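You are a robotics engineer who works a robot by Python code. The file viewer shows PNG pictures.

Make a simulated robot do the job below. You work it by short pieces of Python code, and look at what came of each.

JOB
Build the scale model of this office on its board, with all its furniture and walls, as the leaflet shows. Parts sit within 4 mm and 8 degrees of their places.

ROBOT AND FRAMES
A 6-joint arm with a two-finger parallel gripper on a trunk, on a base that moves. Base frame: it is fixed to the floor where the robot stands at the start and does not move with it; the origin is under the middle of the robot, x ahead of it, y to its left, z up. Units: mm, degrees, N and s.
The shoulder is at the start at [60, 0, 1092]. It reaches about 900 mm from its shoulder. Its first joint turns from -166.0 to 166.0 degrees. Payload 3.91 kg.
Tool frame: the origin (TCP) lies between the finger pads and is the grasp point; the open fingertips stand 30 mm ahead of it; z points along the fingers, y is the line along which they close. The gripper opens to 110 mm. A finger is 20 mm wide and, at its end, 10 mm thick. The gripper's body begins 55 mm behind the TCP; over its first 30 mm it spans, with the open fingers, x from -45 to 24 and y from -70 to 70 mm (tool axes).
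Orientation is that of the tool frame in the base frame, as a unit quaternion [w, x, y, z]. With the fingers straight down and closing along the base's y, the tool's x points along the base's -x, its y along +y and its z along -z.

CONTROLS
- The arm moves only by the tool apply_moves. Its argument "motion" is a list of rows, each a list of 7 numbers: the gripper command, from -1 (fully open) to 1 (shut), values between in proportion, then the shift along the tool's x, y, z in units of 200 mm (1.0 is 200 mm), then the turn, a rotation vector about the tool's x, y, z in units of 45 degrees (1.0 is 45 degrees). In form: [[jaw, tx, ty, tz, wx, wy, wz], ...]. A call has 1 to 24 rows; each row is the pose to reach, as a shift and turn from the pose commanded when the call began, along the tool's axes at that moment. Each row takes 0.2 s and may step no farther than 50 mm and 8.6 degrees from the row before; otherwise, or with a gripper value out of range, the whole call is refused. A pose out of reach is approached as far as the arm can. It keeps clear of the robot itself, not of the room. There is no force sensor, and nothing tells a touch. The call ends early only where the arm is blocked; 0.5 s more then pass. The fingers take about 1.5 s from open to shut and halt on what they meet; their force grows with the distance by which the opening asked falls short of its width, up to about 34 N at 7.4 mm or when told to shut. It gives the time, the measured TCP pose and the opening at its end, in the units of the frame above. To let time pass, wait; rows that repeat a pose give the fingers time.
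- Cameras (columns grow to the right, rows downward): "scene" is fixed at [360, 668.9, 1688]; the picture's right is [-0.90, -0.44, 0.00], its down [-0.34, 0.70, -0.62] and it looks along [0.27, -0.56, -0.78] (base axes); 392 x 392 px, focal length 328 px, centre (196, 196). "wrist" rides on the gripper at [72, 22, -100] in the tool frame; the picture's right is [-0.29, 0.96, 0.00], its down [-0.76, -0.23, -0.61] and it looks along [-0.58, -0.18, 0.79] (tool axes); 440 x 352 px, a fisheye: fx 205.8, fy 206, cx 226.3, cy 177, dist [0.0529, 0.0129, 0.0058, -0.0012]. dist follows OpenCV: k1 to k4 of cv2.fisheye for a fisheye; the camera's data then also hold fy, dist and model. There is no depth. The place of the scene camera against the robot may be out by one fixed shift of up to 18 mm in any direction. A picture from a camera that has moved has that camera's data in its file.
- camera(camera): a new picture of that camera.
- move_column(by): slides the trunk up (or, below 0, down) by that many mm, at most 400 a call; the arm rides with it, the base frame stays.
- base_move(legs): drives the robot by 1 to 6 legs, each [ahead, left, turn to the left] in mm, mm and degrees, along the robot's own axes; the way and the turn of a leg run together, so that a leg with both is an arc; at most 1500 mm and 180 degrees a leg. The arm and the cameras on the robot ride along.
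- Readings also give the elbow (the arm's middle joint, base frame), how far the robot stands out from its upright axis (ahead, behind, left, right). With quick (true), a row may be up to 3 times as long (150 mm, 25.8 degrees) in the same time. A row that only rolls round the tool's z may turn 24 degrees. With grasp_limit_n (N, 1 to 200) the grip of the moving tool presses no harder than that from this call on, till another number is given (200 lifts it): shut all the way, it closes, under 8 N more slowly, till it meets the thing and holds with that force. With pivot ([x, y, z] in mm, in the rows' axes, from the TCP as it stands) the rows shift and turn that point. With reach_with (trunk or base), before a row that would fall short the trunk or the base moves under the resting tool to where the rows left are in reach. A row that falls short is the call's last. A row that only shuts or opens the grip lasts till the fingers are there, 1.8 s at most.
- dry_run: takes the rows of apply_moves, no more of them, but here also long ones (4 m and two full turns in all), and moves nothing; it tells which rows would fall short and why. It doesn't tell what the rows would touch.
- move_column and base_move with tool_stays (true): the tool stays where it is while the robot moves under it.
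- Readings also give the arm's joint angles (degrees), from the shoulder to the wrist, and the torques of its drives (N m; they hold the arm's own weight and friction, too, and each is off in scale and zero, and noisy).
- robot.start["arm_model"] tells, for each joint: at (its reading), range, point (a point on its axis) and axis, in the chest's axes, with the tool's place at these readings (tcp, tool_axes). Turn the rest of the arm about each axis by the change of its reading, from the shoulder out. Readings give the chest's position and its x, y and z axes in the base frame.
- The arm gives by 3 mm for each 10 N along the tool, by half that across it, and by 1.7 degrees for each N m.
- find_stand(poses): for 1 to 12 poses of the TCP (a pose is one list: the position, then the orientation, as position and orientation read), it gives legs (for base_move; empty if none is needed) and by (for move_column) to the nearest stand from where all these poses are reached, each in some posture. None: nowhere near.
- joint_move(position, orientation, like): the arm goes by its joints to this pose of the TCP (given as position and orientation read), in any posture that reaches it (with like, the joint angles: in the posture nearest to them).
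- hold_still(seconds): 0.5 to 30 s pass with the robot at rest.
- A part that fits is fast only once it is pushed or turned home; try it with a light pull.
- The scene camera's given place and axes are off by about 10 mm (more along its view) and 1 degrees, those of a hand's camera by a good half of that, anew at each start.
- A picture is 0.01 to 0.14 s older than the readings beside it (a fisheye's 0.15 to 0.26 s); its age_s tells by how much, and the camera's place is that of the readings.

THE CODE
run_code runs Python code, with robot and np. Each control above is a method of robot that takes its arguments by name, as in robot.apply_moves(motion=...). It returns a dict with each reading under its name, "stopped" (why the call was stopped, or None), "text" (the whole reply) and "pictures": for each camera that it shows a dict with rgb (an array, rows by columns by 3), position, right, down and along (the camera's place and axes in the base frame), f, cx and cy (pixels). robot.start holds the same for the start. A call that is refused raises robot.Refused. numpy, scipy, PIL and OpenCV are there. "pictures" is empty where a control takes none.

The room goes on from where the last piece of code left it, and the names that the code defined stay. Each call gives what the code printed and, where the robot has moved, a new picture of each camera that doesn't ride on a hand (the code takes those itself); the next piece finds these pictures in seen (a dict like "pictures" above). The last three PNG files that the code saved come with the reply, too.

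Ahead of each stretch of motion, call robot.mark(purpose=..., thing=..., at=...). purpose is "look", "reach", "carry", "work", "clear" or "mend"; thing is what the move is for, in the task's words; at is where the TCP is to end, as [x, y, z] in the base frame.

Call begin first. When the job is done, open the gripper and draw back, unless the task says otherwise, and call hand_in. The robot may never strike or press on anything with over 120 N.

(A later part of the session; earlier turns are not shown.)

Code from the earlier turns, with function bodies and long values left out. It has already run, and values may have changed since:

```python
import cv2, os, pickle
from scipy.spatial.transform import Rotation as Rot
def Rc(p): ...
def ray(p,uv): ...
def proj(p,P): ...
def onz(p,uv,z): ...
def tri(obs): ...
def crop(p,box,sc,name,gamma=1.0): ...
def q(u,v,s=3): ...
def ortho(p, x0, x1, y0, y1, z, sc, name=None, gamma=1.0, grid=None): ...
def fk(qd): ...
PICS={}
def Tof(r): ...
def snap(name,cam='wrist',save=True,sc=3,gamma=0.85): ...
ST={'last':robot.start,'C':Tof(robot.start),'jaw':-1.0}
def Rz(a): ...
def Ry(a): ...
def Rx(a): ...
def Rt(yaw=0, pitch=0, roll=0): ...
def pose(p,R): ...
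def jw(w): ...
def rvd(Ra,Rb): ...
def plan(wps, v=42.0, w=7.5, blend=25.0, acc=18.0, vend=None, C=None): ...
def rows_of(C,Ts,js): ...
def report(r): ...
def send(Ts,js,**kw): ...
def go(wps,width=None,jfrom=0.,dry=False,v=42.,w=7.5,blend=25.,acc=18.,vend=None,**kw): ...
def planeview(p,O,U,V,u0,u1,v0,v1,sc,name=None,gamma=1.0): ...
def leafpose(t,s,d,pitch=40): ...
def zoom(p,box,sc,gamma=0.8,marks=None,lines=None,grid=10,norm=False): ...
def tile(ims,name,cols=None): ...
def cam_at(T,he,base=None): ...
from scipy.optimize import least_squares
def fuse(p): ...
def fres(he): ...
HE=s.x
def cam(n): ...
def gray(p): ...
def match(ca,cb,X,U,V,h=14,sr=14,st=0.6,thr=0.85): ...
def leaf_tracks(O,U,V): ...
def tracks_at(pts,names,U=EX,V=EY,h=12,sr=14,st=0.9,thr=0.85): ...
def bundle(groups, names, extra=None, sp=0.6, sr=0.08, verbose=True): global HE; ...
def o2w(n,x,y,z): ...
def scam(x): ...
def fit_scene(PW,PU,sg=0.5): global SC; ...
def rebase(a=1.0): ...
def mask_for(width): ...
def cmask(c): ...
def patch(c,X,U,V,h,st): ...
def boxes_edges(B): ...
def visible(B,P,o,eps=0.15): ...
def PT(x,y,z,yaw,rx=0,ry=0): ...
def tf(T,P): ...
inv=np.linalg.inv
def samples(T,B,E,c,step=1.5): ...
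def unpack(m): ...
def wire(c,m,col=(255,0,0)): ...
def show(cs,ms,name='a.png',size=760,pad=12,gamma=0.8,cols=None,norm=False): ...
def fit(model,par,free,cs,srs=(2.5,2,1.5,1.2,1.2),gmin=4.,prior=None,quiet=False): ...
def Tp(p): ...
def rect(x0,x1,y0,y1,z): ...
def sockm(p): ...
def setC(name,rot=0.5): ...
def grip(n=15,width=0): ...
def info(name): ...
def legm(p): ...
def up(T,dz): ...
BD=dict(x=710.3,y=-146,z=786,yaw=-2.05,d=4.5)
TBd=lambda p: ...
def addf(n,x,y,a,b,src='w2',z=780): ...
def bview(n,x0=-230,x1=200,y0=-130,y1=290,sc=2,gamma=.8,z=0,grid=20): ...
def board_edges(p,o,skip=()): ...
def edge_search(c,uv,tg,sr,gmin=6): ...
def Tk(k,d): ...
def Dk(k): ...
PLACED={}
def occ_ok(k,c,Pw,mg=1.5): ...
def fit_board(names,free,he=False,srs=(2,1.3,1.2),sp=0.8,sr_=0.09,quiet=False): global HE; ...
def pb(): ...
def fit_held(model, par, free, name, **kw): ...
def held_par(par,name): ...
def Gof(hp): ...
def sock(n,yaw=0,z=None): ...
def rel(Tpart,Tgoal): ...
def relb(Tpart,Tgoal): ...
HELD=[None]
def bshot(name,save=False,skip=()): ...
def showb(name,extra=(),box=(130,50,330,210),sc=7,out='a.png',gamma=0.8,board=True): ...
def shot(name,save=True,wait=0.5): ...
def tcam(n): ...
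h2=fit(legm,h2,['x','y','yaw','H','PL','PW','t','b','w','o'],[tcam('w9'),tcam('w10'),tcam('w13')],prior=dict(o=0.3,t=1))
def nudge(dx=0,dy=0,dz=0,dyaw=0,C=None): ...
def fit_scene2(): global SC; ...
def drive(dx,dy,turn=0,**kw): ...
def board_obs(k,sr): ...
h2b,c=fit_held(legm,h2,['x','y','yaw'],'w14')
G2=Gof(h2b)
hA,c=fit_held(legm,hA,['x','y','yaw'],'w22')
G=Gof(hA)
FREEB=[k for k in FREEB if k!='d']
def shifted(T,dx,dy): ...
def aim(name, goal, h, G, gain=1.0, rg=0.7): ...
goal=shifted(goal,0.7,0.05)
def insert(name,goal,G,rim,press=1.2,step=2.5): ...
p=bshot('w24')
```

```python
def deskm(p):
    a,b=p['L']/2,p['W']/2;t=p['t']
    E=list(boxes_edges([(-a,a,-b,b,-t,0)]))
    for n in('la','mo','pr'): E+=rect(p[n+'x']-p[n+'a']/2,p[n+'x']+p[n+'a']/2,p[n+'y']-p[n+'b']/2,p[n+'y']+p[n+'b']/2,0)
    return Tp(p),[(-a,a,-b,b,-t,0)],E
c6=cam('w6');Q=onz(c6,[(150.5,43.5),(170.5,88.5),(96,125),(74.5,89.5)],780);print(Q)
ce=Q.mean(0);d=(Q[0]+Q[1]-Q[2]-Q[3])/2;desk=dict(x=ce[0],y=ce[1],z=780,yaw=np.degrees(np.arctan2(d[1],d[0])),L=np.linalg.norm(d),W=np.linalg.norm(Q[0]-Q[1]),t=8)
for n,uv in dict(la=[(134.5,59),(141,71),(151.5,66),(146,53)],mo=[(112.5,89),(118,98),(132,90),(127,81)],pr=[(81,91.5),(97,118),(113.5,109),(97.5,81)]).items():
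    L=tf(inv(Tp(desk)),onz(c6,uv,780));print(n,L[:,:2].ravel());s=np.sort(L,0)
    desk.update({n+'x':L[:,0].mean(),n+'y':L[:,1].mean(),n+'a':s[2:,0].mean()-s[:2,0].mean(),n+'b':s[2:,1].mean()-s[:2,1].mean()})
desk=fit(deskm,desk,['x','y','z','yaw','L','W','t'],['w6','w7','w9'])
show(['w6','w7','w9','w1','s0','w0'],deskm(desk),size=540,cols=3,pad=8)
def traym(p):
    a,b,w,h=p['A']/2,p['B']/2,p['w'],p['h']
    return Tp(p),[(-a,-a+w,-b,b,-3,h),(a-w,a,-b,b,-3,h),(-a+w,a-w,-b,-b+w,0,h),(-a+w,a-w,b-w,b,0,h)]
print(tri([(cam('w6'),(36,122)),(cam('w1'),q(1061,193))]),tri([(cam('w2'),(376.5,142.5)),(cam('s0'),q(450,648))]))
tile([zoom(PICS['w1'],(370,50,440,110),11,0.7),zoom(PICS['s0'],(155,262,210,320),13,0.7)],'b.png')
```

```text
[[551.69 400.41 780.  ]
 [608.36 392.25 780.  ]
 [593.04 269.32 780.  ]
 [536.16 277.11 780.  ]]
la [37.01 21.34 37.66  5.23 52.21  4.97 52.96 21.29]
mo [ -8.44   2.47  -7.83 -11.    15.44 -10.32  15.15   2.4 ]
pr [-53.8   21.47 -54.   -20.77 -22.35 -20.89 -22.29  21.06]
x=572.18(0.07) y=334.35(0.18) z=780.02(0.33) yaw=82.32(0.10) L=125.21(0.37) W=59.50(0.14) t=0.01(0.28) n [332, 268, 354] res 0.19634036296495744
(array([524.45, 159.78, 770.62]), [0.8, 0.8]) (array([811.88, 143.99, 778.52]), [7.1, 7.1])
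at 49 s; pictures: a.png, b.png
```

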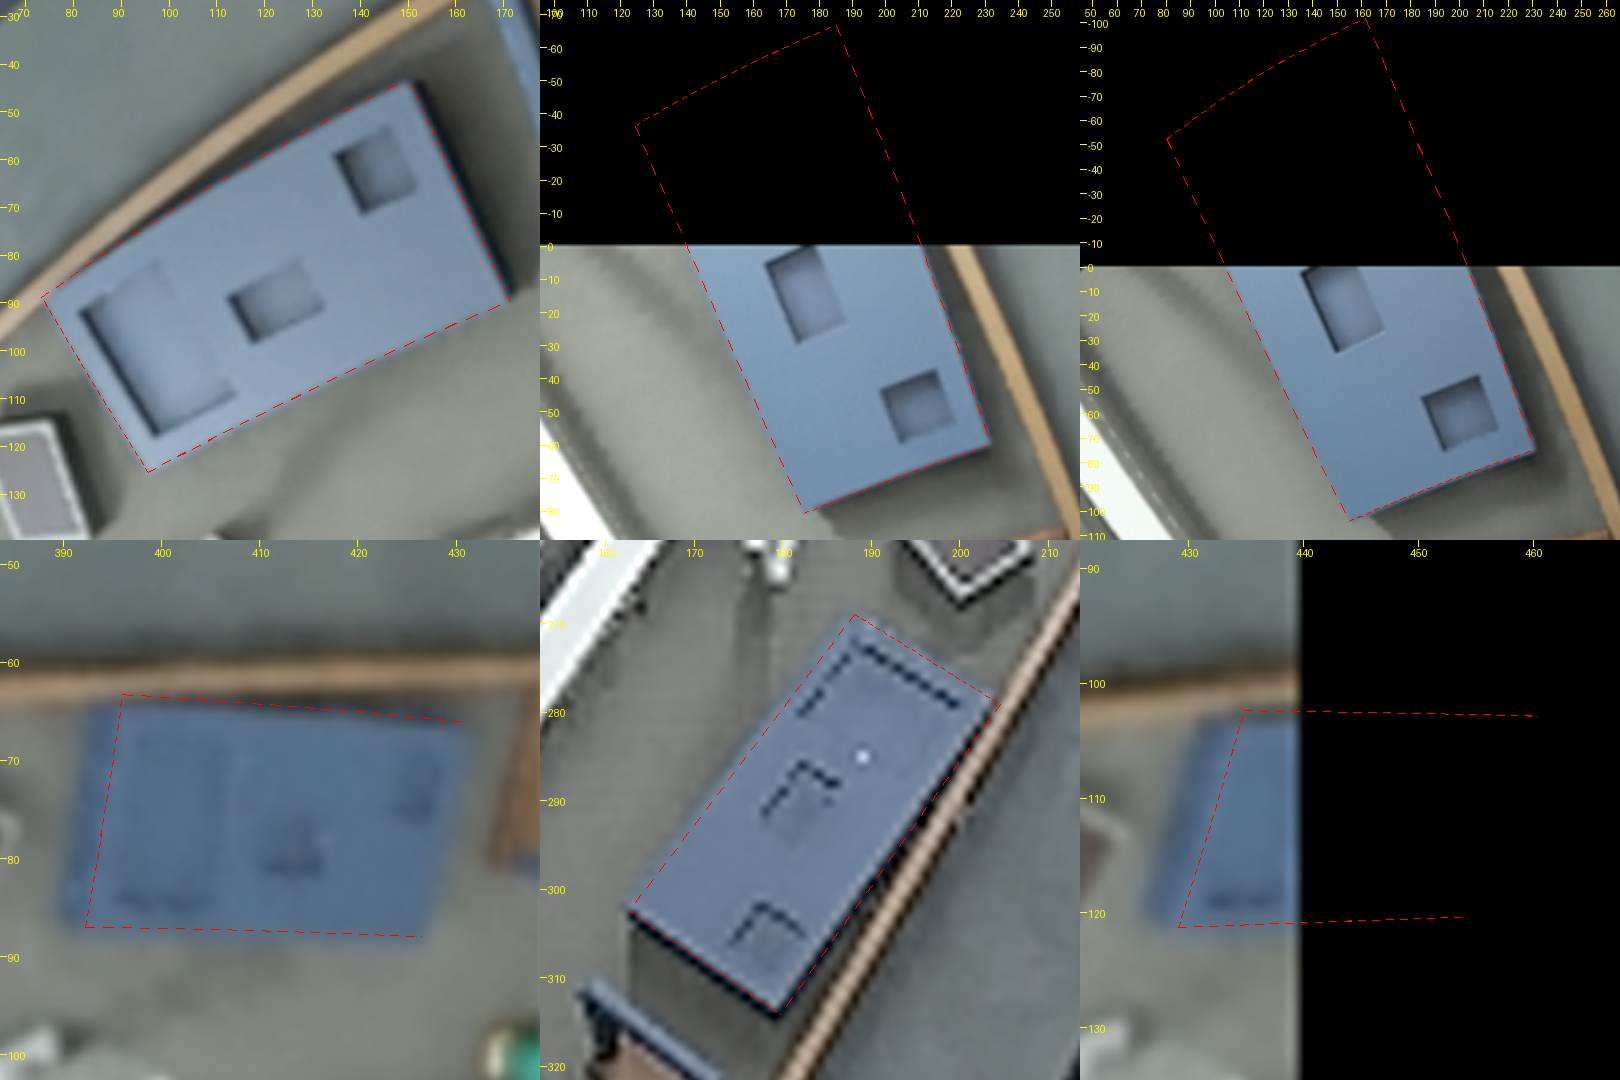

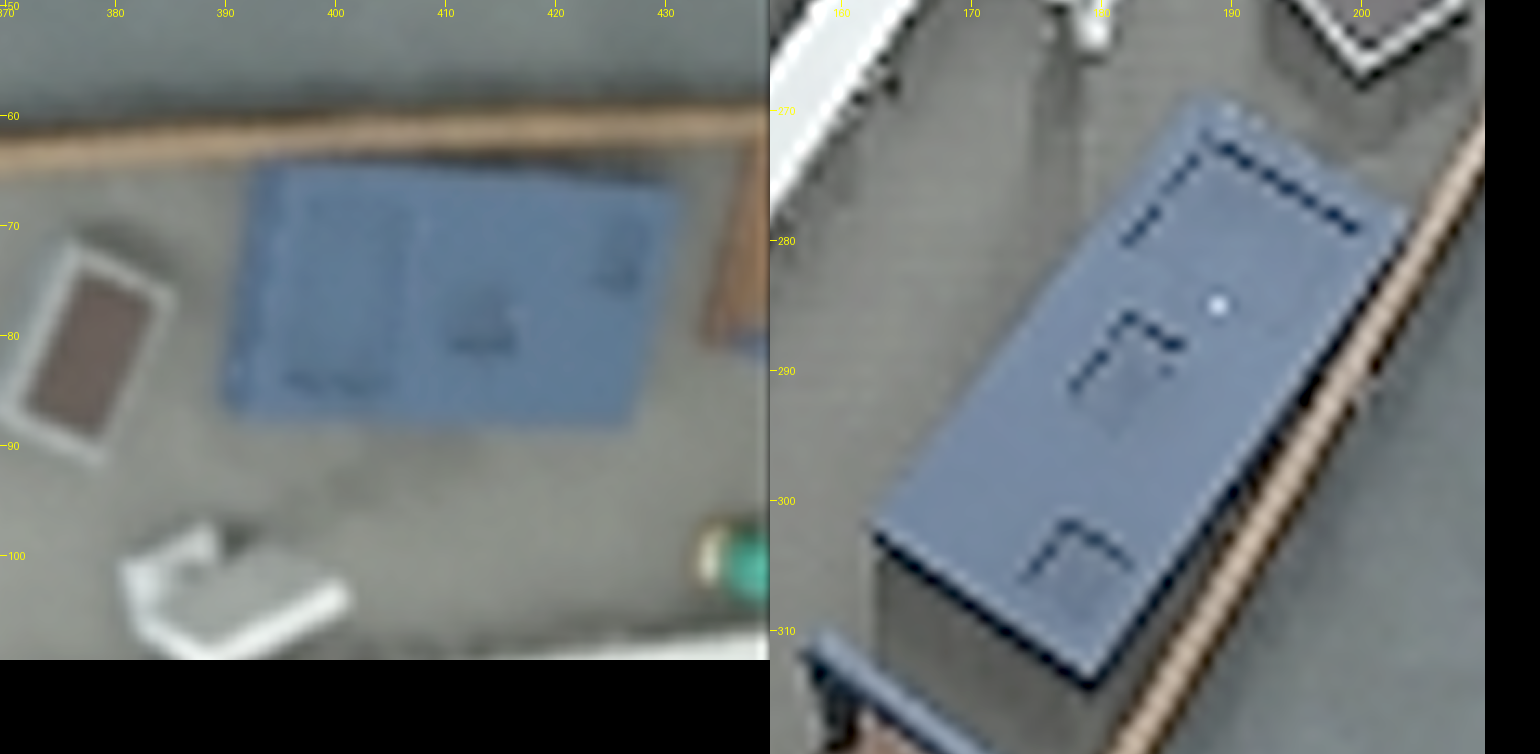

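```python
def fitm(models,par,free,names,adj=True,srs=(2.5,2,1.5,1.2),prior=None,gmin=8,sp=0.7,sr_=0.09,quiet=False,fixed=()):
    # several models that share one dict of parameters; the pictures' poses may give a little
    par=dict(par);nf=len(free);x0=np.array([par[k] for k in free],float);ps=np.array([(prior or {}).get(k,5.) for k in free])
    A=[n for n in names if adj and PICS[n].get('model')=='fisheye' and n not in fixed];x=np.r_[x0,np.concatenate([Dk(k) for k in A]) if A else []]
    def mk(x):
        p={**par,**dict(zip(free,x))};M=[unpack(m(p)) for m in models];return M,np.concatenate([tf(T,E.reshape(-1,3)).reshape(-1,2,3) for T,B,E in M])
    def cm(n,x): return cam_at(Tk(n,x[nf+6*A.index(n):][:6]),HE,PICS[n]) if n in A else cam(n)
    for sr in srs:
        M,EW=mk(x);O=[]
        for n in names:
            c=cm(n,x);I=[];TT=[];o=0
            for T,B,E in M:
                ii,tt=samples(T,B,E,c,2.0);I.append(ii+o);TT.append(tt);o+=len(E)
            ii=np.concatenate(I);tt=np.concatenate(TT);P=EW[ii,0]+(EW[ii,1]-EW[ii,0])*tt[:,None];v=occ_ok(n,c,P)
            for T,B,E in M: v&=visible(B,tf(inv(T),P),tf(inv(T),c['position'])[0])
            ii,tt,P=ii[v],tt[v],P[v]
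            if len(ii)==0: continue
            uv=proj(c,P);tg=proj(c,P+(EW[ii,1]-EW[ii,0])*0.0005)-uv;tg/=np.linalg.norm(tg,axis=1)[:,None]
            ok,u,nn,w=edge_search(c,uv,tg,sr,gmin);cnt=np.bincount(ii[ok],minlength=len(EW));w=w*np.minimum(1,(8/np.maximum(cnt[ii],1))**.5)
            O.append((n,ii[ok],tt[ok],u[ok],nn[ok],w[ok]))
        def res(x):
            M,EW=mk(x);r=[(x[:nf]-x0)/ps,(x[nf:].reshape(-1,6)/np.array([sp]*3+[sr_]*3)).ravel()]
            for n,ii,tt,u,nn,w in O:
                e=((proj(cm(n,x),EW[ii,0]+(EW[ii,1]-EW[ii,0])*tt[:,None])-u)*nn).sum(1)/0.4;r.append(w*e/(1+e**2/2)**.25)
            return np.concatenate(r)
        s=least_squares(res,x,method='lm',max_nfev=8*(len(x)+1));x=s.x
    par.update(zip(free,map(float,x[:nf])));sd=np.sqrt(np.diag(inv(s.jac.T@s.jac)))
    for n in A: PICS[n]['Tb']=Tk(n,x[nf+6*A.index(n):][:6])
    if not quiet:
        print(' '.join(f'{k}={par[k]:.2f}({d:.2f})' for k,d in zip(free,sd)),'res',np.median(np.abs(s.fun)).round(2))
        for o in O: print('  ',o[0],len(o[1]),Dk(o[0]) if o[0] in A else '')
    return par
def traym(p):
    a,b,w=p['tA']/2,p['tB']/2,p['tw']
    return PT(p['tx'],p['ty'],p['tz'],p['tyaw']),[],rect(-a,a,-b,b,0)+rect(-a+w,a-w,-b+w,b-w,0)
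for n,uv in(('w2',(376.5,142.5)),('w6',(36,122)),('s0',q(428,1168)),('s0',q(161,990))): print(onz(cam(n),uv,772))
TR=dict(tx=684,ty=374,tz=772,tyaw=-2.3,tA=301,tB=441,tw=6)
ims=[]
for n in ['w2','w6','w7','w20']:
    c=cam(n);ims.append(zoom(c,(0,0,440,220),2,lines=wire(c,traym(TR))))
tile(ims,'a.png',2)
```

```text
[[825.39 150.5  772.  ]]
[[524.08 161.81 772.  ]]
[[548.15 598.62 772.  ]]
[[840.48 586.44 772.  ]]
at 49 s; pictures: a.png
```

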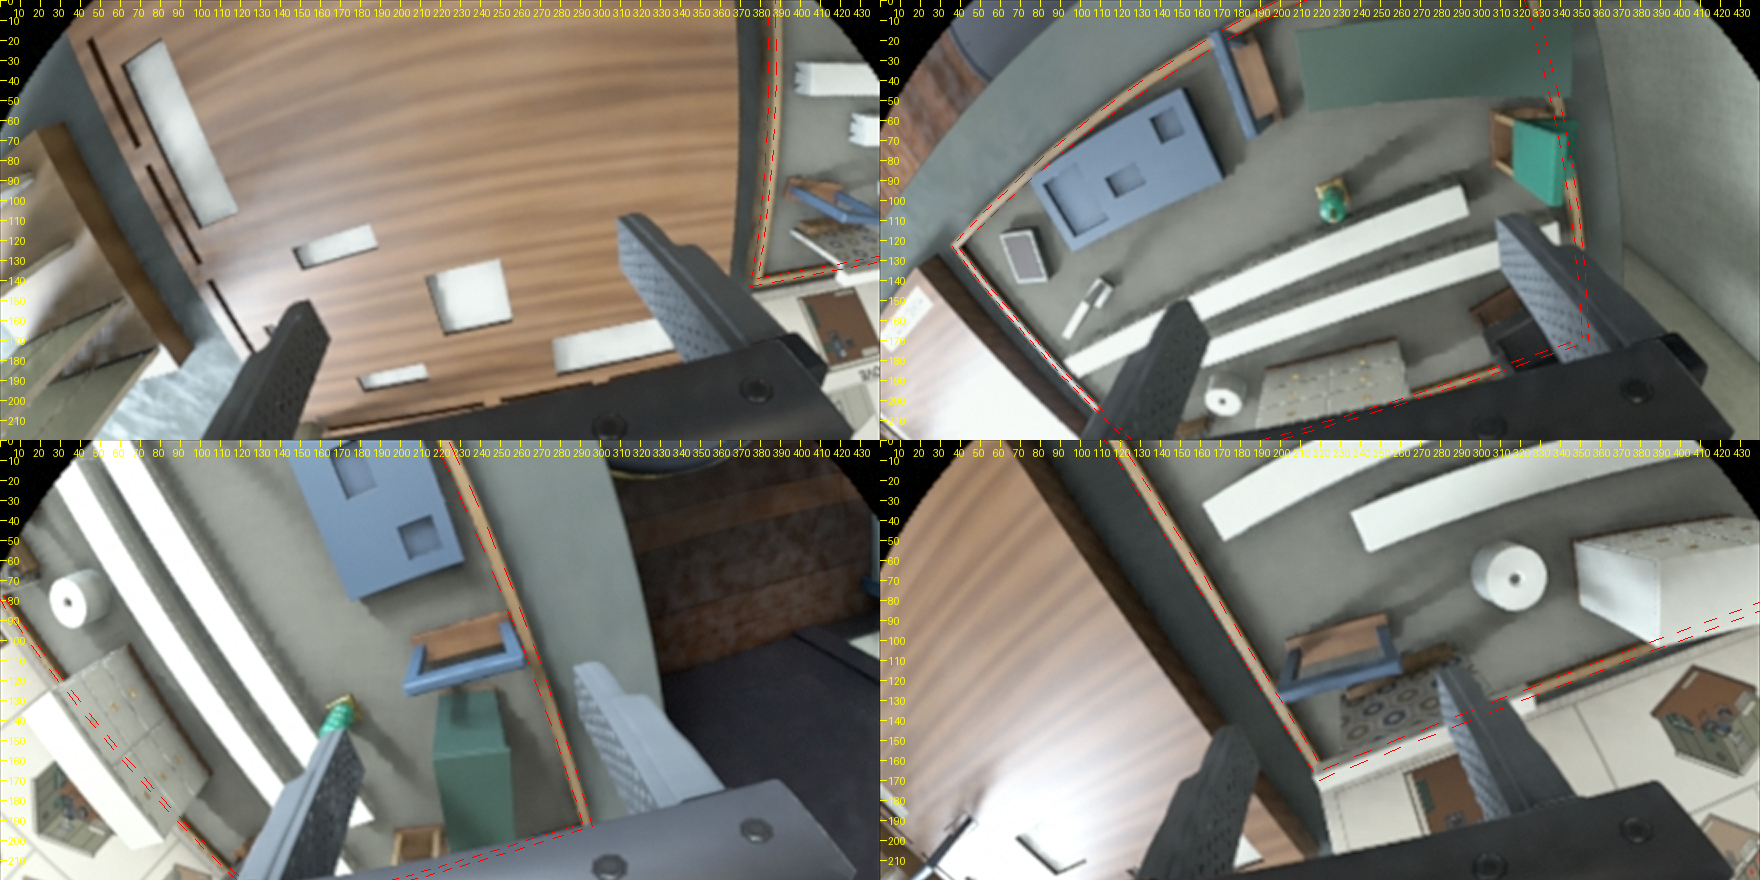

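```python
def desktop(p):
    a,b=p['L']/2,p['W']/2
    E=rect(-a,a,-b,b,0)
    return Tp(p),[],E
def railm(n): 
    return lambda p:(PT(p[n+'x'],p[n+'y'],p['rz'],p[n+'yaw']),[],rect(-p['rW']/2,p['rW']/2,-p[n+'L']/2,p[n+'L']/2,0))
for a,b in(((162,32.5),(92,180)),((172,50),(99.5,188))): print(tri([(cam('w20'),a),(cam('w6'),b)]))
print(onz(cam('w6'),[(290,92),(294.5,106),(337,111),(339,120)],780),onz(cam('w20'),[(162,32.5),(172,50),(235,36),(244,55.5)],780))
P_=dict(desk,**TR);P_['z']=778
P_.update(rz=780,rW=20,r1x=681,r1y=347,r1yaw=-2.5,r1L=338,r2x=723,r2y=398,r2yaw=-4.5,r2L=338)
ims=[]
for n in ['w2','w6','w7','w20']:
    c=cam(n);ims.append(zoom(c,(0,0,440,220),2,lines=wire(c,railm('r1')(P_))+wire(c,railm('r2')(P_))))
tile(ims,'a.png',2)
```

```text
(array([661.53, 180.15, 778.57]), [0.7, 0.7])
(array([680.92, 179.39, 778.77]), [0.2, 0.2])
[[674.49 518.12 780.  ]
 [693.73 517.81 780.  ]
 [722.06 570.8  780.  ]
 [736.03 571.19 780.  ]] [[662.46 180.86 780.  ]
 [681.16 179.77 780.  ]
 [699.24 235.37 780.  ]
 [718.74 234.34 780.  ]]
at 49 s; pictures: a.png
```

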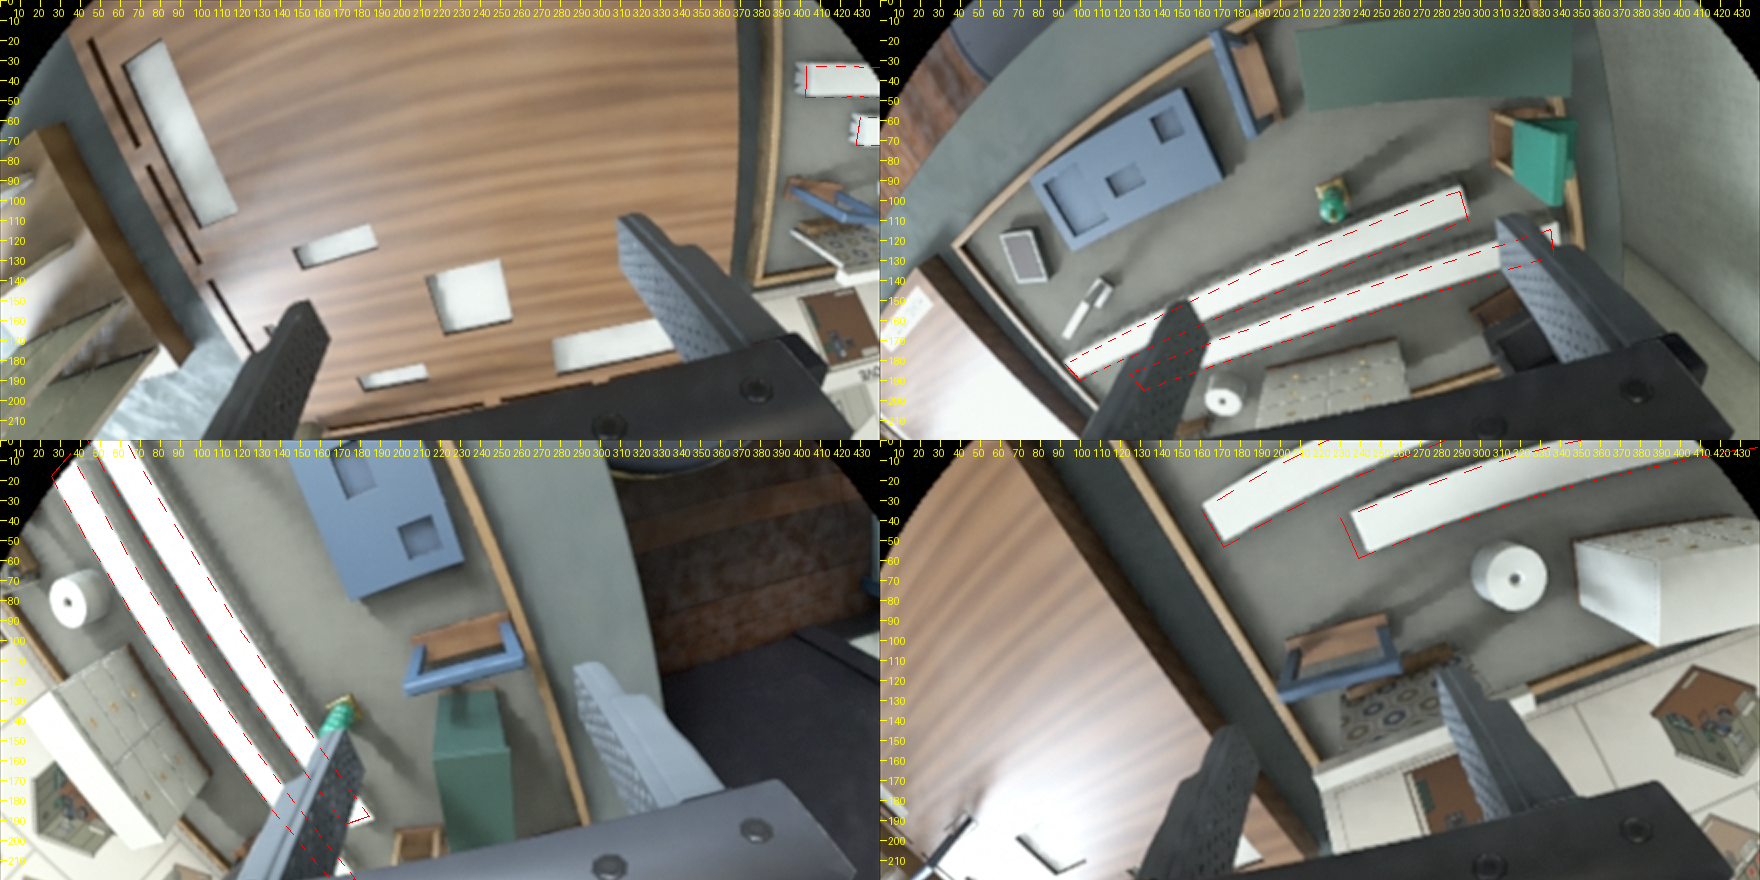

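```python
P_.update(rz=778.5,r1x=678,r1y=349,r1yaw=-2.2,r2x=719.5,r2y=403,r2yaw=-3.6,rW=19.5,z=779)
PICS['w21']['held']=HELD[0];PICS['w9']['held']=(G2,HELD[0][1])
P_=fitm([desktop,traym,railm('r1'),railm('r2')],P_,['x','y','z','yaw','L','W','tx','ty','tz','tyaw','tA','tB','tw','rz','rW','r1x','r1y','r1yaw','r1L','r2x','r2y','r2yaw','r2L'],['w2','w6','w7','w9','w20','w21'],fixed=('w2',),srs=(2.5,1.8,1.3,1.2))
ims=[]
for n in ['w9','w6','w7','w20']:
    c=cam(n);ims.append(zoom(c,(0,0,440,220),2,lines=wire(c,railm('r1')(P_))+wire(c,railm('r2')(P_))+wire(c,traym(P_))+wire(c,desktop(P_))))
tile(ims,'a.png',2)
Tt=traym(P_)[0]
for s in(-30,0,15,30): 
    e=tf(Tp(P_),[s,P_['W']/2,0]);print(s,e,'gap',tf(inv(Tt),e)[0,0]+P_['tA']/2-P_['tw'])
```

```text
x=573.35(0.25) y=333.52(0.43) z=779.21(0.72) yaw=82.34(0.13) L=126.15(0.52) W=59.80(0.26) tx=683.91(0.22) ty=375.28(0.40) tz=774.79(0.34) tyaw=-2.53(0.05) tA=300.15(0.45) tB=440.25(0.57) tw=5.91(0.08) rz=781.61(0.34) rW=20.41(0.07) r1x=678.67(0.19) r1y=348.91(0.35) r1yaw=-2.34(0.06) r1L=338.33(0.49) r2x=721.15(0.29) r2y=403.07(2.25) r2yaw=-3.98(0.07) r2L=337.91(4.47) res 0.09
   w2 203 
   w6 800 [ 1.91  0.45  1.2  -0.06 -0.07  0.04]
   w7 718 [ 1.09  0.13  0.35 -0.02 -0.07  0.07]
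   w9 591 [ 1.07 -0.65  0.04 -0.03  0.09  0.07]
   w20 439 [ 0.51 -0.02  1.12  0.03 -0.02  0.01]
   w21 485 [ 0.49  1.35  0.47  0.02 -0.02  0.03]
-30 [[539.72 307.77 779.21]] gap 3.0981994637094905
0 [[543.72 337.5  779.21]] gap 5.7793053782009585
15 [[545.72 352.37 779.21]] gap 7.119858335446636
30 [[547.72 367.24 779.21]] gap 8.460411292692427
at 49 s; pictures: a.png
```

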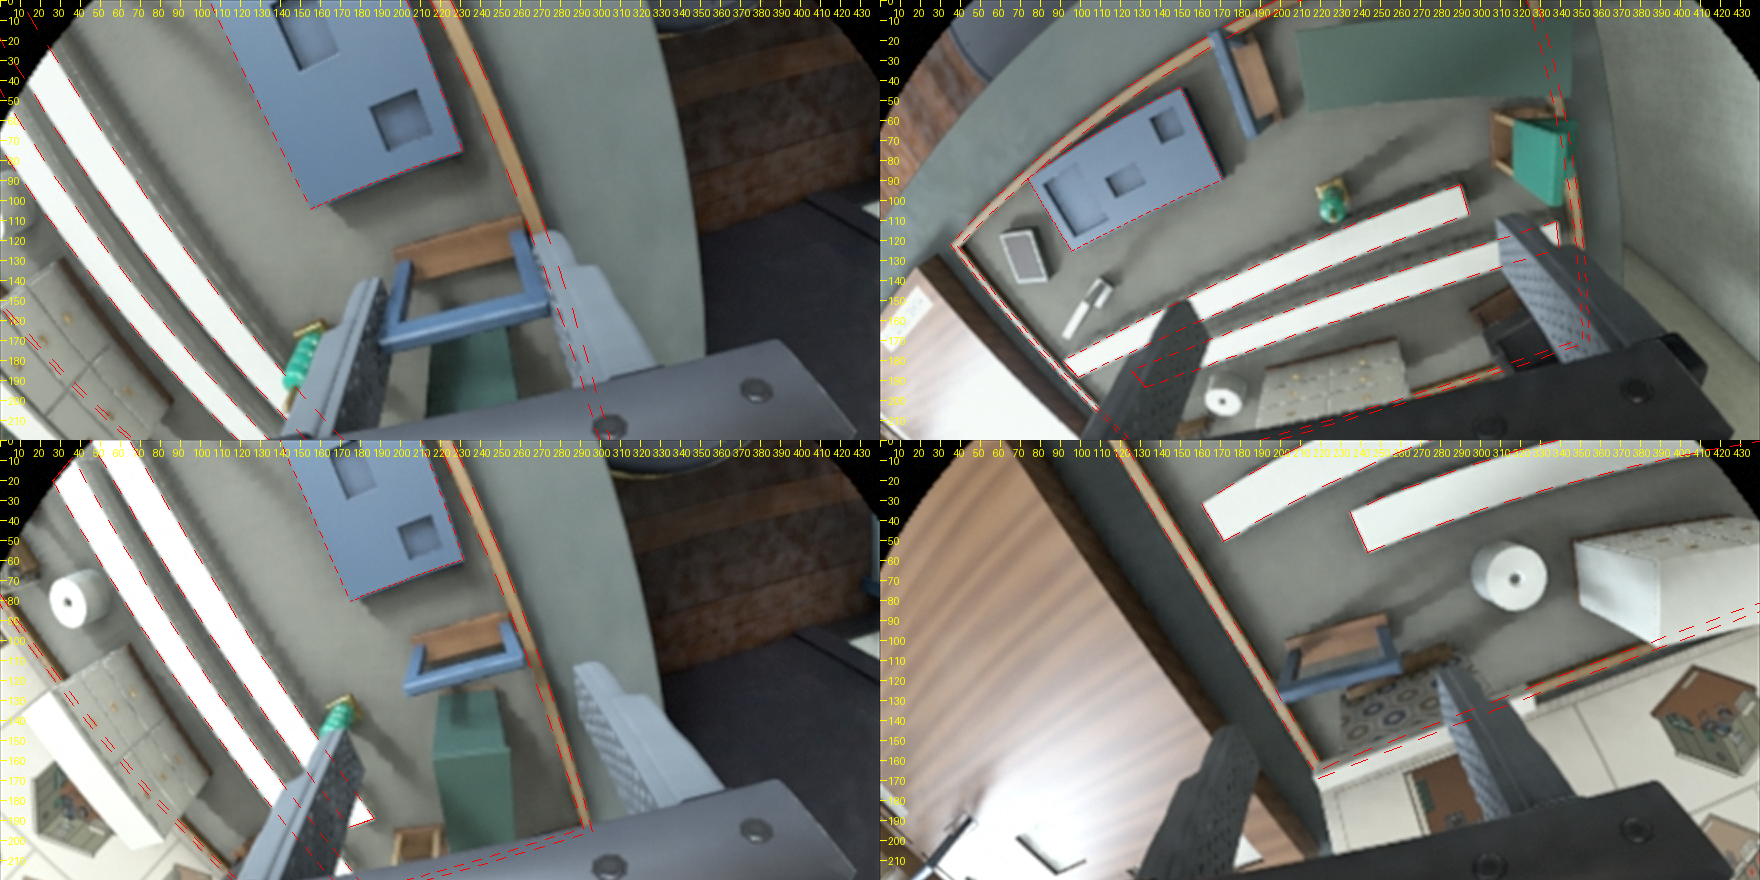

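```python
def release(width,thing,lift=1.0):
    C=ST['C'];robot.mark(purpose='clear',thing=thing,at=list((C[:3,3]+[0,0,50]).round()))
    return send([up(C,lift)],[jw(width)])
setC('w24');ST['C'][2,3]-=1.0
release(76,'second desk leg',0.8)
PLACED['legF']=(PICS['w24']['Tb']@G,HELD[0][1]);HELD[0]=None
desk.update({k:P_[k] for k in('x','y','z','yaw','L','W')});desk['t']=14
robot.mark(purpose='reach',thing='desk top',at=[581,333,798])
Rd=Rt(desk['yaw'])
r=go([up(ST['C'],62),pose([640,150,900],Rt(50)),pose([desk['x']+4,desk['y'],880],Rd),pose([desk['x']+4,desk['y'],850],Rd)],blend=25)
p=shot('w25');info('w25')
P_=fitm([desktop,traym,railm('r1'),railm('r2')],P_,['x','y','z','yaw','L','W','tx','ty','tz','tyaw','rz','r1x','r1y','r1yaw','r1L','r2x','r2y','r2yaw'],['w2','w6','w7','w9','w20','w21','w25'],fixed=('w2',),srs=(2.5,1.8,1.2))
desk.update({k:P_[k] for k in('x','y','z','yaw','L','W')})
show(['w25'],deskm(desk),size=900)
```

```text
t 49.5 pos [820.2, -146.8, 845.6] err [-0.82  0.03 -1.33] rot [0.05 0.05 0.14] w 75.4 stop None 
   q [18.3, 78.0, 0.0, 32.2, 0.0, 69.8, -16.3] tq [0.19, -25.17, -0.19, -6.48, -0.07, -0.03, -0.02] chest [139.0, 58.0, 1091.5]
t 54.1 pos [579.1, 334.3, 849.9] err [ 1.75  0.78 -0.1 ] rot [-0.17 -0.15 -0.04] w 75.4 stop None 
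   q [-35.7, 53.6, 0.0, 86.3, -0.2, 40.0, -46.2] tq [0.81, -18.94, -0.35, -4.11, -0.09, 0.01, -0.08] chest [138.7, 59.5, 1092.2]
w25 fused-cmd [1.69 0.32 0.03] [-0.1  -0.14 -0.12]
x=573.45(0.19) y=333.32(0.23) z=778.59(0.40) yaw=82.33(0.10) L=126.24(0.27) W=60.02(0.16) tx=683.90(0.19) ty=375.39(0.21) tz=774.64(0.25) tyaw=-2.53(0.05) rz=781.51(0.25) r1x=678.72(0.18) r1y=348.93(0.23) r1yaw=-2.35(0.05) r1L=338.18(0.31) r2x=721.22(0.22) r2y=403.20(0.24) r2yaw=-3.99(0.07) res 0.09
   w2 204 
   w6 801 [ 1.96  0.42  1.11 -0.04 -0.07  0.05]
   w7 716 [ 1.08 -0.06  0.36 -0.01 -0.06  0.07]
   w9 594 [ 1.06 -0.87 -0.01 -0.04  0.1   0.07]
   w20 438 [ 0.58  0.12  1.02  0.02 -0.    0.01]
   w21 487 [0.54 1.51 0.38 0.01 0.   0.03]
   w25 586 [ 0.43 -0.3   0.43 -0.   -0.08 -0.03]
at 55 s; pictures: scene, w25.png, a.png
```

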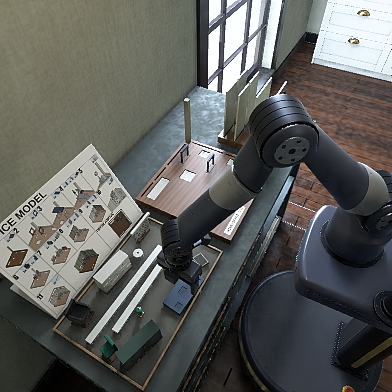

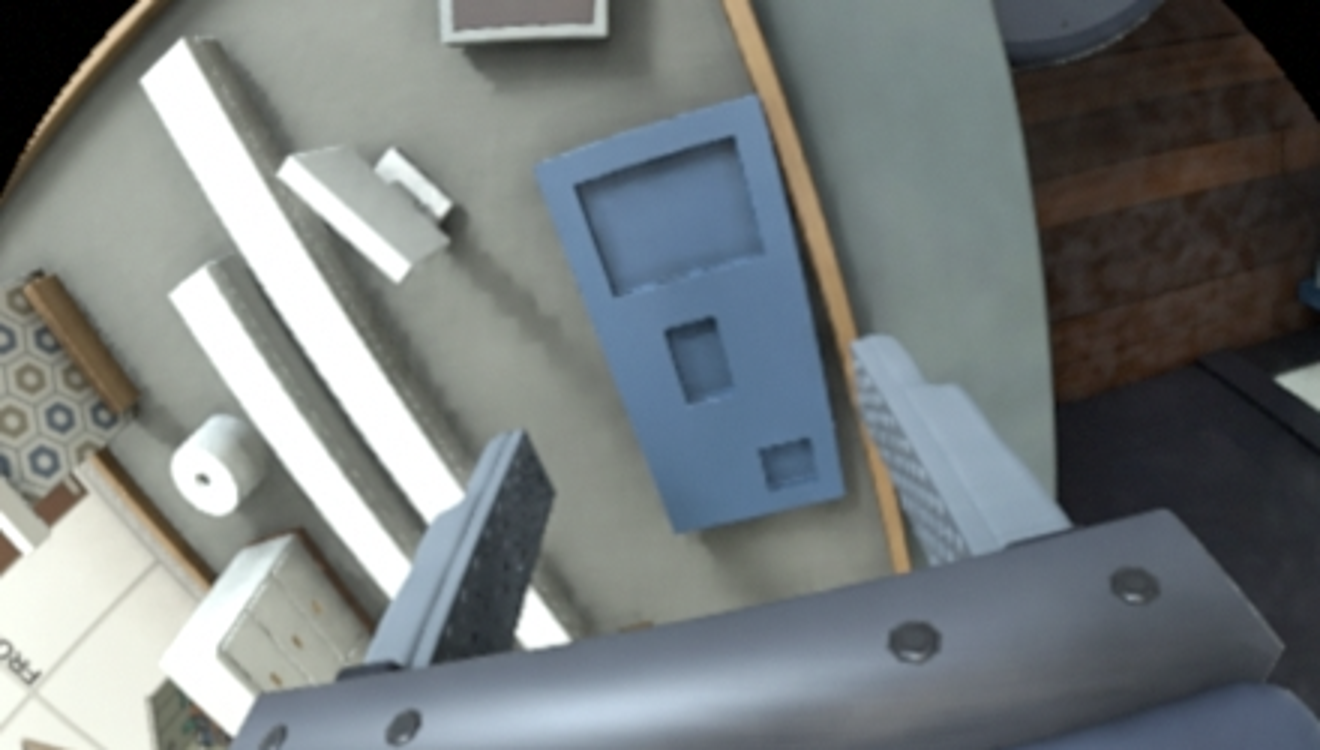

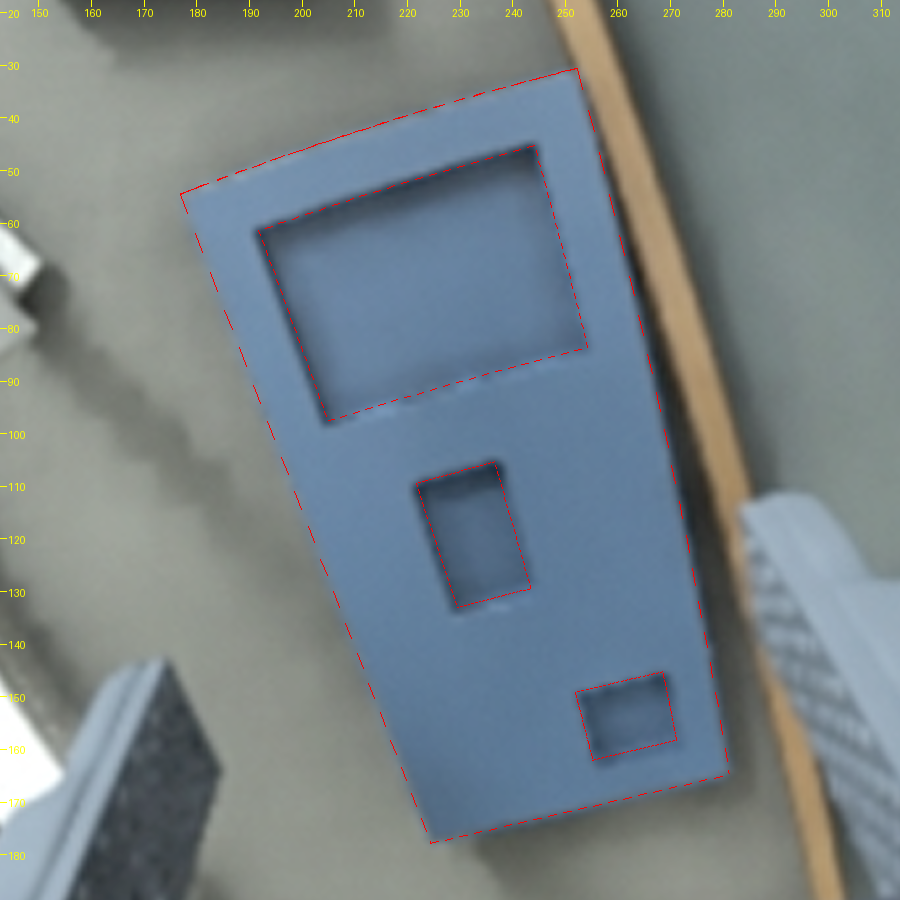

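```python
setC('w25',0.7)
Rd=Rt(desk['yaw']);ey=-Rd[:,1];print(ey)
c0=np.array([desk['x'],desk['y'],0])
r=go(pose(c0+2.3*ey+[0,0,806.0],Rd),width=70,v=20,acc=10)
p=shot('w26',False);info('w26')
_=fitm([desktop,traym,railm('r1'),railm('r2')],P_,[],['w26']);print(p['Tb'][:3,3],(p['Tb'][:3,3]-c0)@ey)
show(['w26'],deskm(desk),size=900,pad=25)
```

```text
[ 0.99 -0.13 -0.  ]
t 55.6 pos [573.9, 334.1, 810.2] err [-1.83  1.09  4.2 ] rot [ 0.15 -0.17 -0.19] w 70.2 stop None 
   q [-36.1, 58.8, 0.0, 86.0, 0.0, 34.9, -46.0] tq [-0.63, -15.33, -0.39, -2.75, 0.17, -0.22, -0.12] chest [138.1, 59.3, 1092.7]
w26 fused-cmd [-2.    1.06  3.4 ] [ 0.03 -0.49 -0.23]
 res 0.14
   w26 347 [ 0.76 -0.36 -0.17 -0.01 -0.14  0.07]
[574.49 333.71 809.23] 0.974780725601635
at 56 s; pictures: scene, a.png
```

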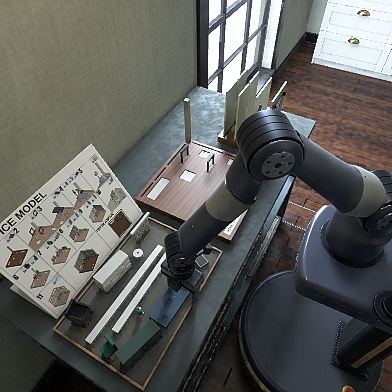

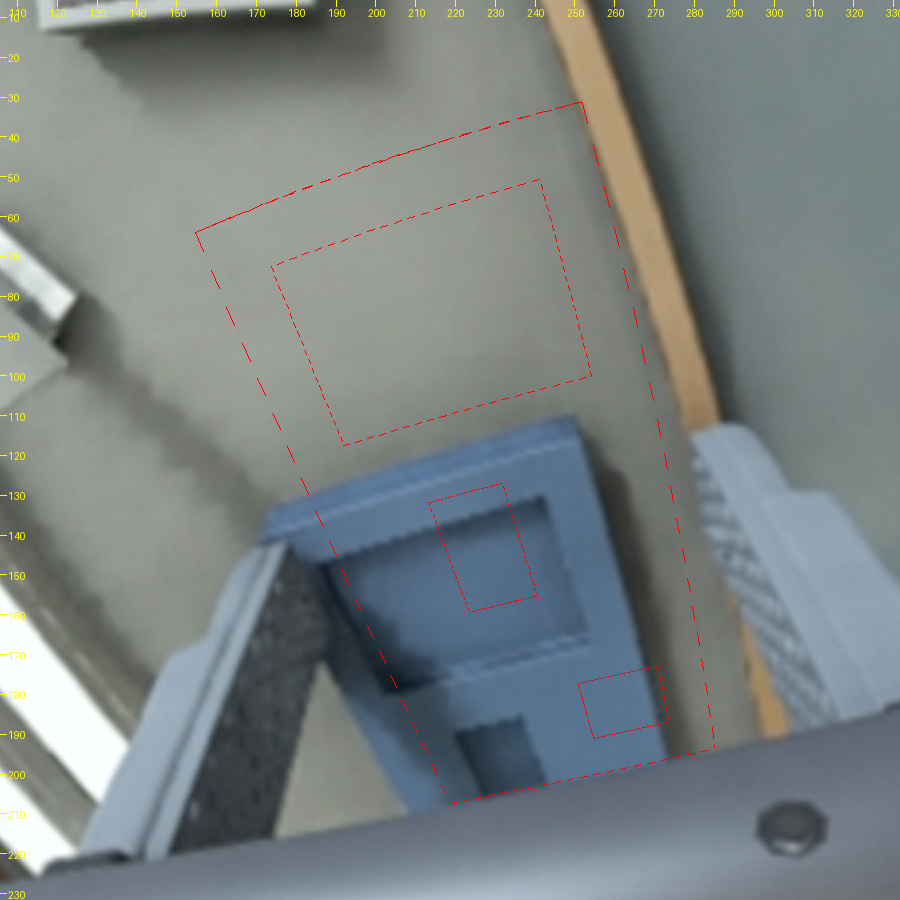

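```python
crop(PICS['w26'],(0,0,440,250),3,'a.png',0.8)
s=shot('s1',False,0) if False else None
r=robot.camera(camera='scene');crop(r['pictures']['scene'],(100,220,240,392),6,'b.png',0.7)
print(onz(cam('w26'),[(171,141),(251,118),(173,133),(249,110)],778.6))
print(ST['last']['text'])
```

```text
[[613.67 317.33 778.6 ]
 [555.74 324.66 778.6 ]
 [608.89 312.56 778.6 ]
 [554.91 318.95 778.6 ]]
time_s: 56.1
position: [573.8, 334.1, 810.0]
orientation: [0.003, -0.657, 0.754, -0.003]
width: 70.1
joint angles: [-36.2, 58.7, 0.0, 86.2, -0.4, 34.7, -45.5]
joint torques: [-0.43, -15.47, -0.32, -2.99, 0.11, -0.3, -0.06]
elbow: [436.0, 233.3, 1307.3]
trunk travel left (down, up): [-532.0, 58.0]
robot x, y, heading: [134.4, 58.3, -0.1]
stands out: [495.0, 296.0, 333.0, 296.0]
chest position: [138.2, 59.2, 1092.4]
chest axes: [[1.0, 0.0014, -0.0003], [-0.0014, 1.0, -0.0008], [0.0003, 0.0008, 1.0]]
at 56 s; pictures: a.png, b.png
```

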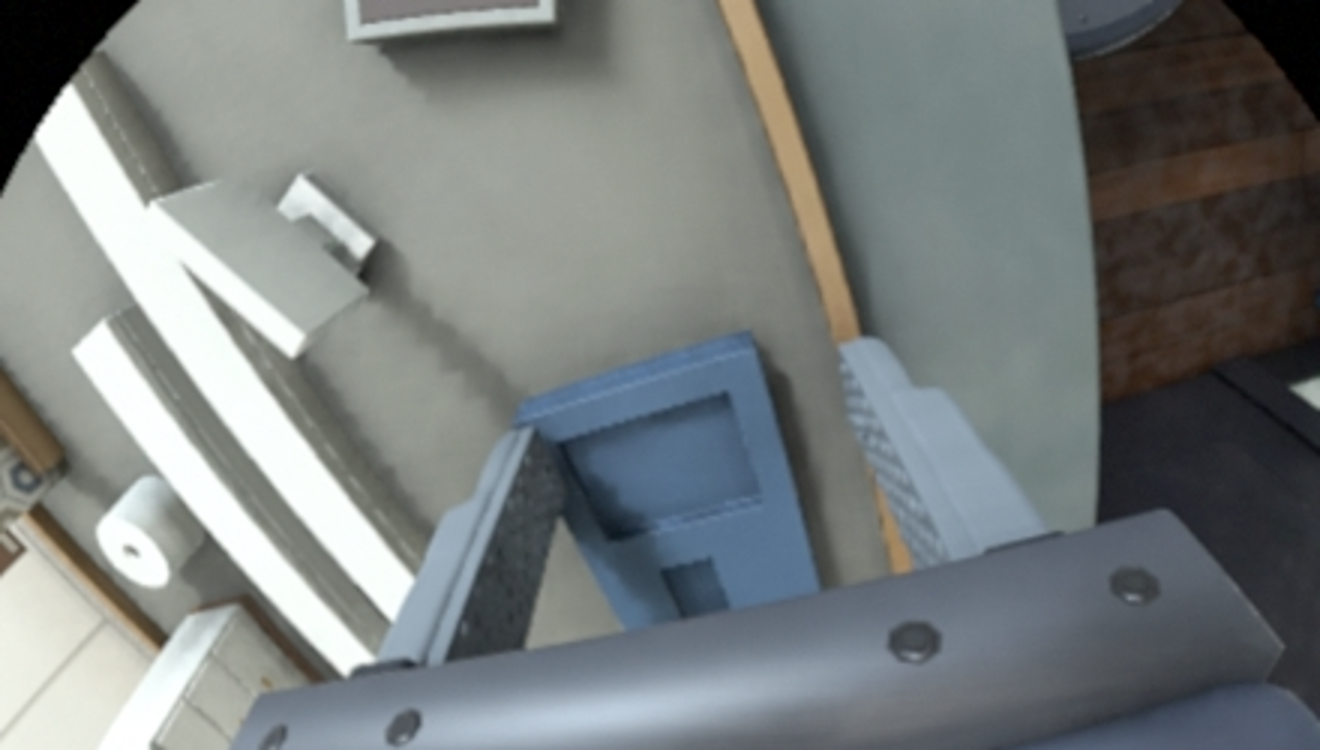

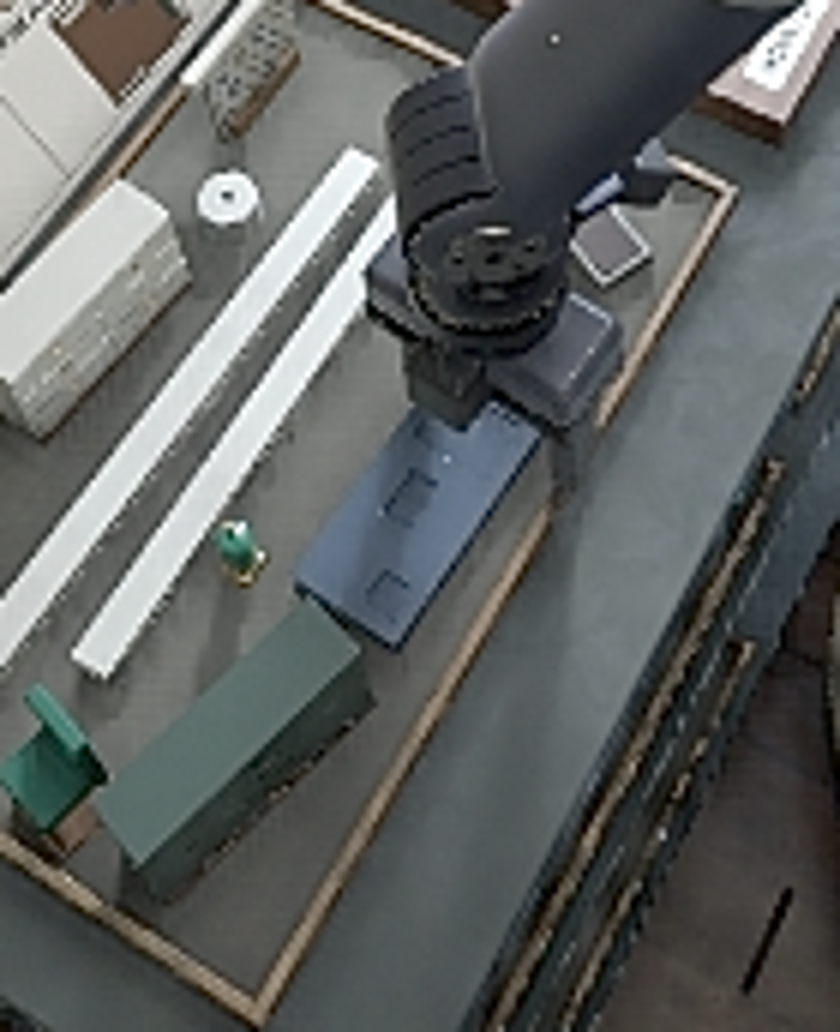

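```python
PICS['s1']=dict(r['pictures']['scene']);gray(PICS['s1'])
d2=dict(desk,x=593.5,y=383,yaw=82.3)
d2=fit(deskm,d2,['x','y','yaw'],['w26'],srs=(4,3,2,1.5))
show(['w26','s1'],deskm(d2),pad=15)
```

```text
x=591.42(0.15) y=382.76(0.14) yaw=83.97(0.24) n [342] res 0.40102089652511475
at 56 s; pictures: a.png
```

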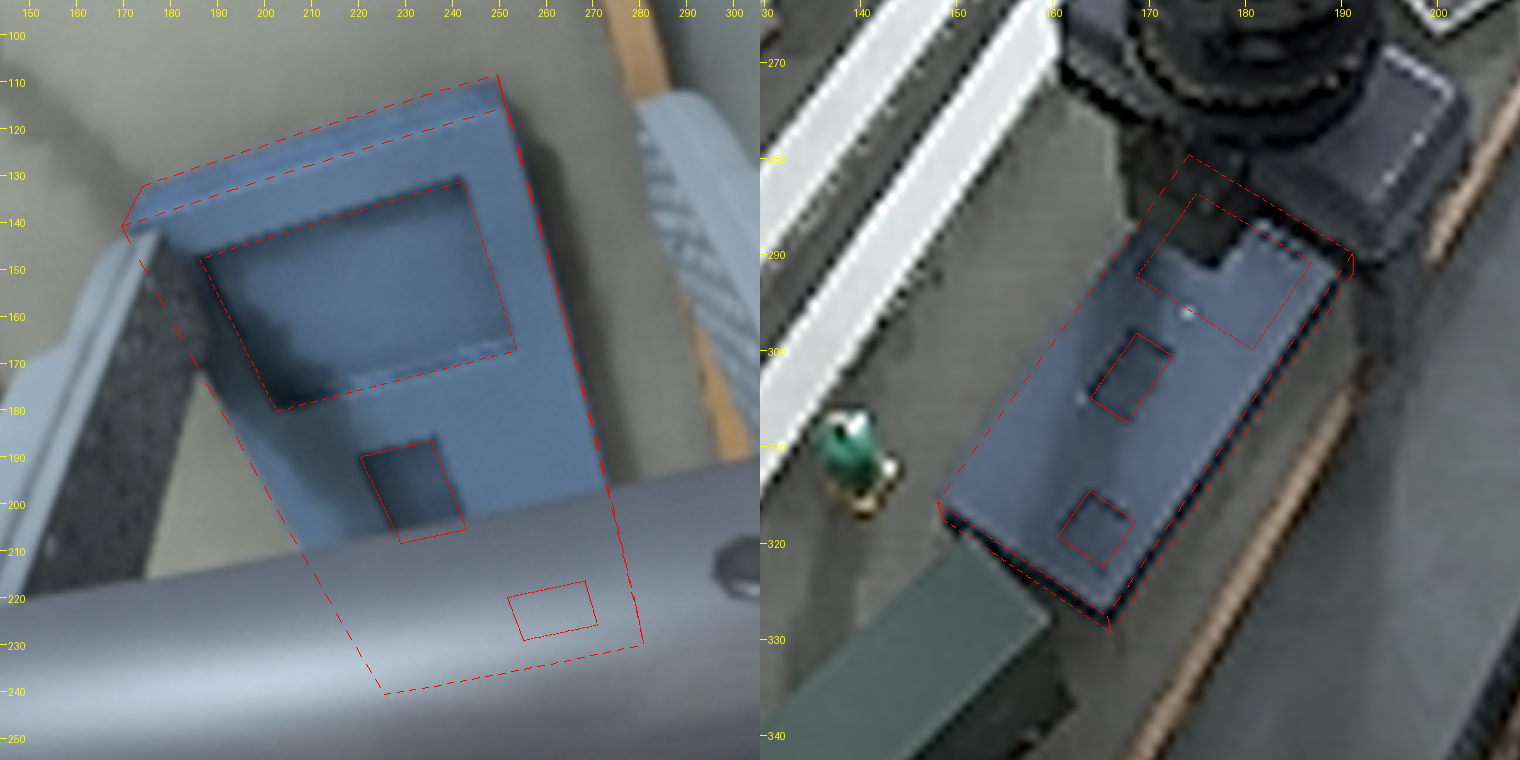

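```python
robot.mark(purpose='mend',thing='desk top',at=[591,383,798])
Rd=Rt(83.5)
r=go([up(ST['C'],17),pose([d2['x']+0.7,d2['y'],820],Rd)],width=74,v=20,acc=12,blend=6)
p=shot('w27',False);info('w27')
_=fitm([traym,railm('r1'),railm('r2')],P_,[],['w27'])
def deskm2(p):
    T,B,E=deskm(p);a,b=p['L']/2,p['W']/2;return T,B,rect(-a,a,-b,b,0)+list(E[12:])
d2=fit(deskm2,d2,['x','y','yaw'],['w27'],srs=(4,3,2,1.5))
show(['w27'],deskm2(d2),pad=15,size=900);print(p['Tb'][:3,3])
```

```text
t 57.5 pos [590.7, 383.2, 818.0] err [-1.42  0.44 -2.  ] rot [0.01 0.16 0.01] w 74.1 stop None 
   q [-39.4, 61.3, 0.0, 76.5, 0.3, 42.3, -44.2] tq [0.25, -20.56, -0.31, -4.18, 0.01, -0.06, -0.08] chest [138.4, 60.6, 1092.7]
w27 fused-cmd [-1.3   0.64 -1.84] [ 0.09  0.17 -0.02]
 res 0.12
   w27 427 [-0.41  0.1   0.16 -0.05 -0.1   0.02]
x=591.36(0.06) y=383.40(0.09) yaw=84.34(0.09) n [481] res 0.2847757314017604
[590.41 383.5  818.32]
at 58 s; pictures: scene, a.png
```

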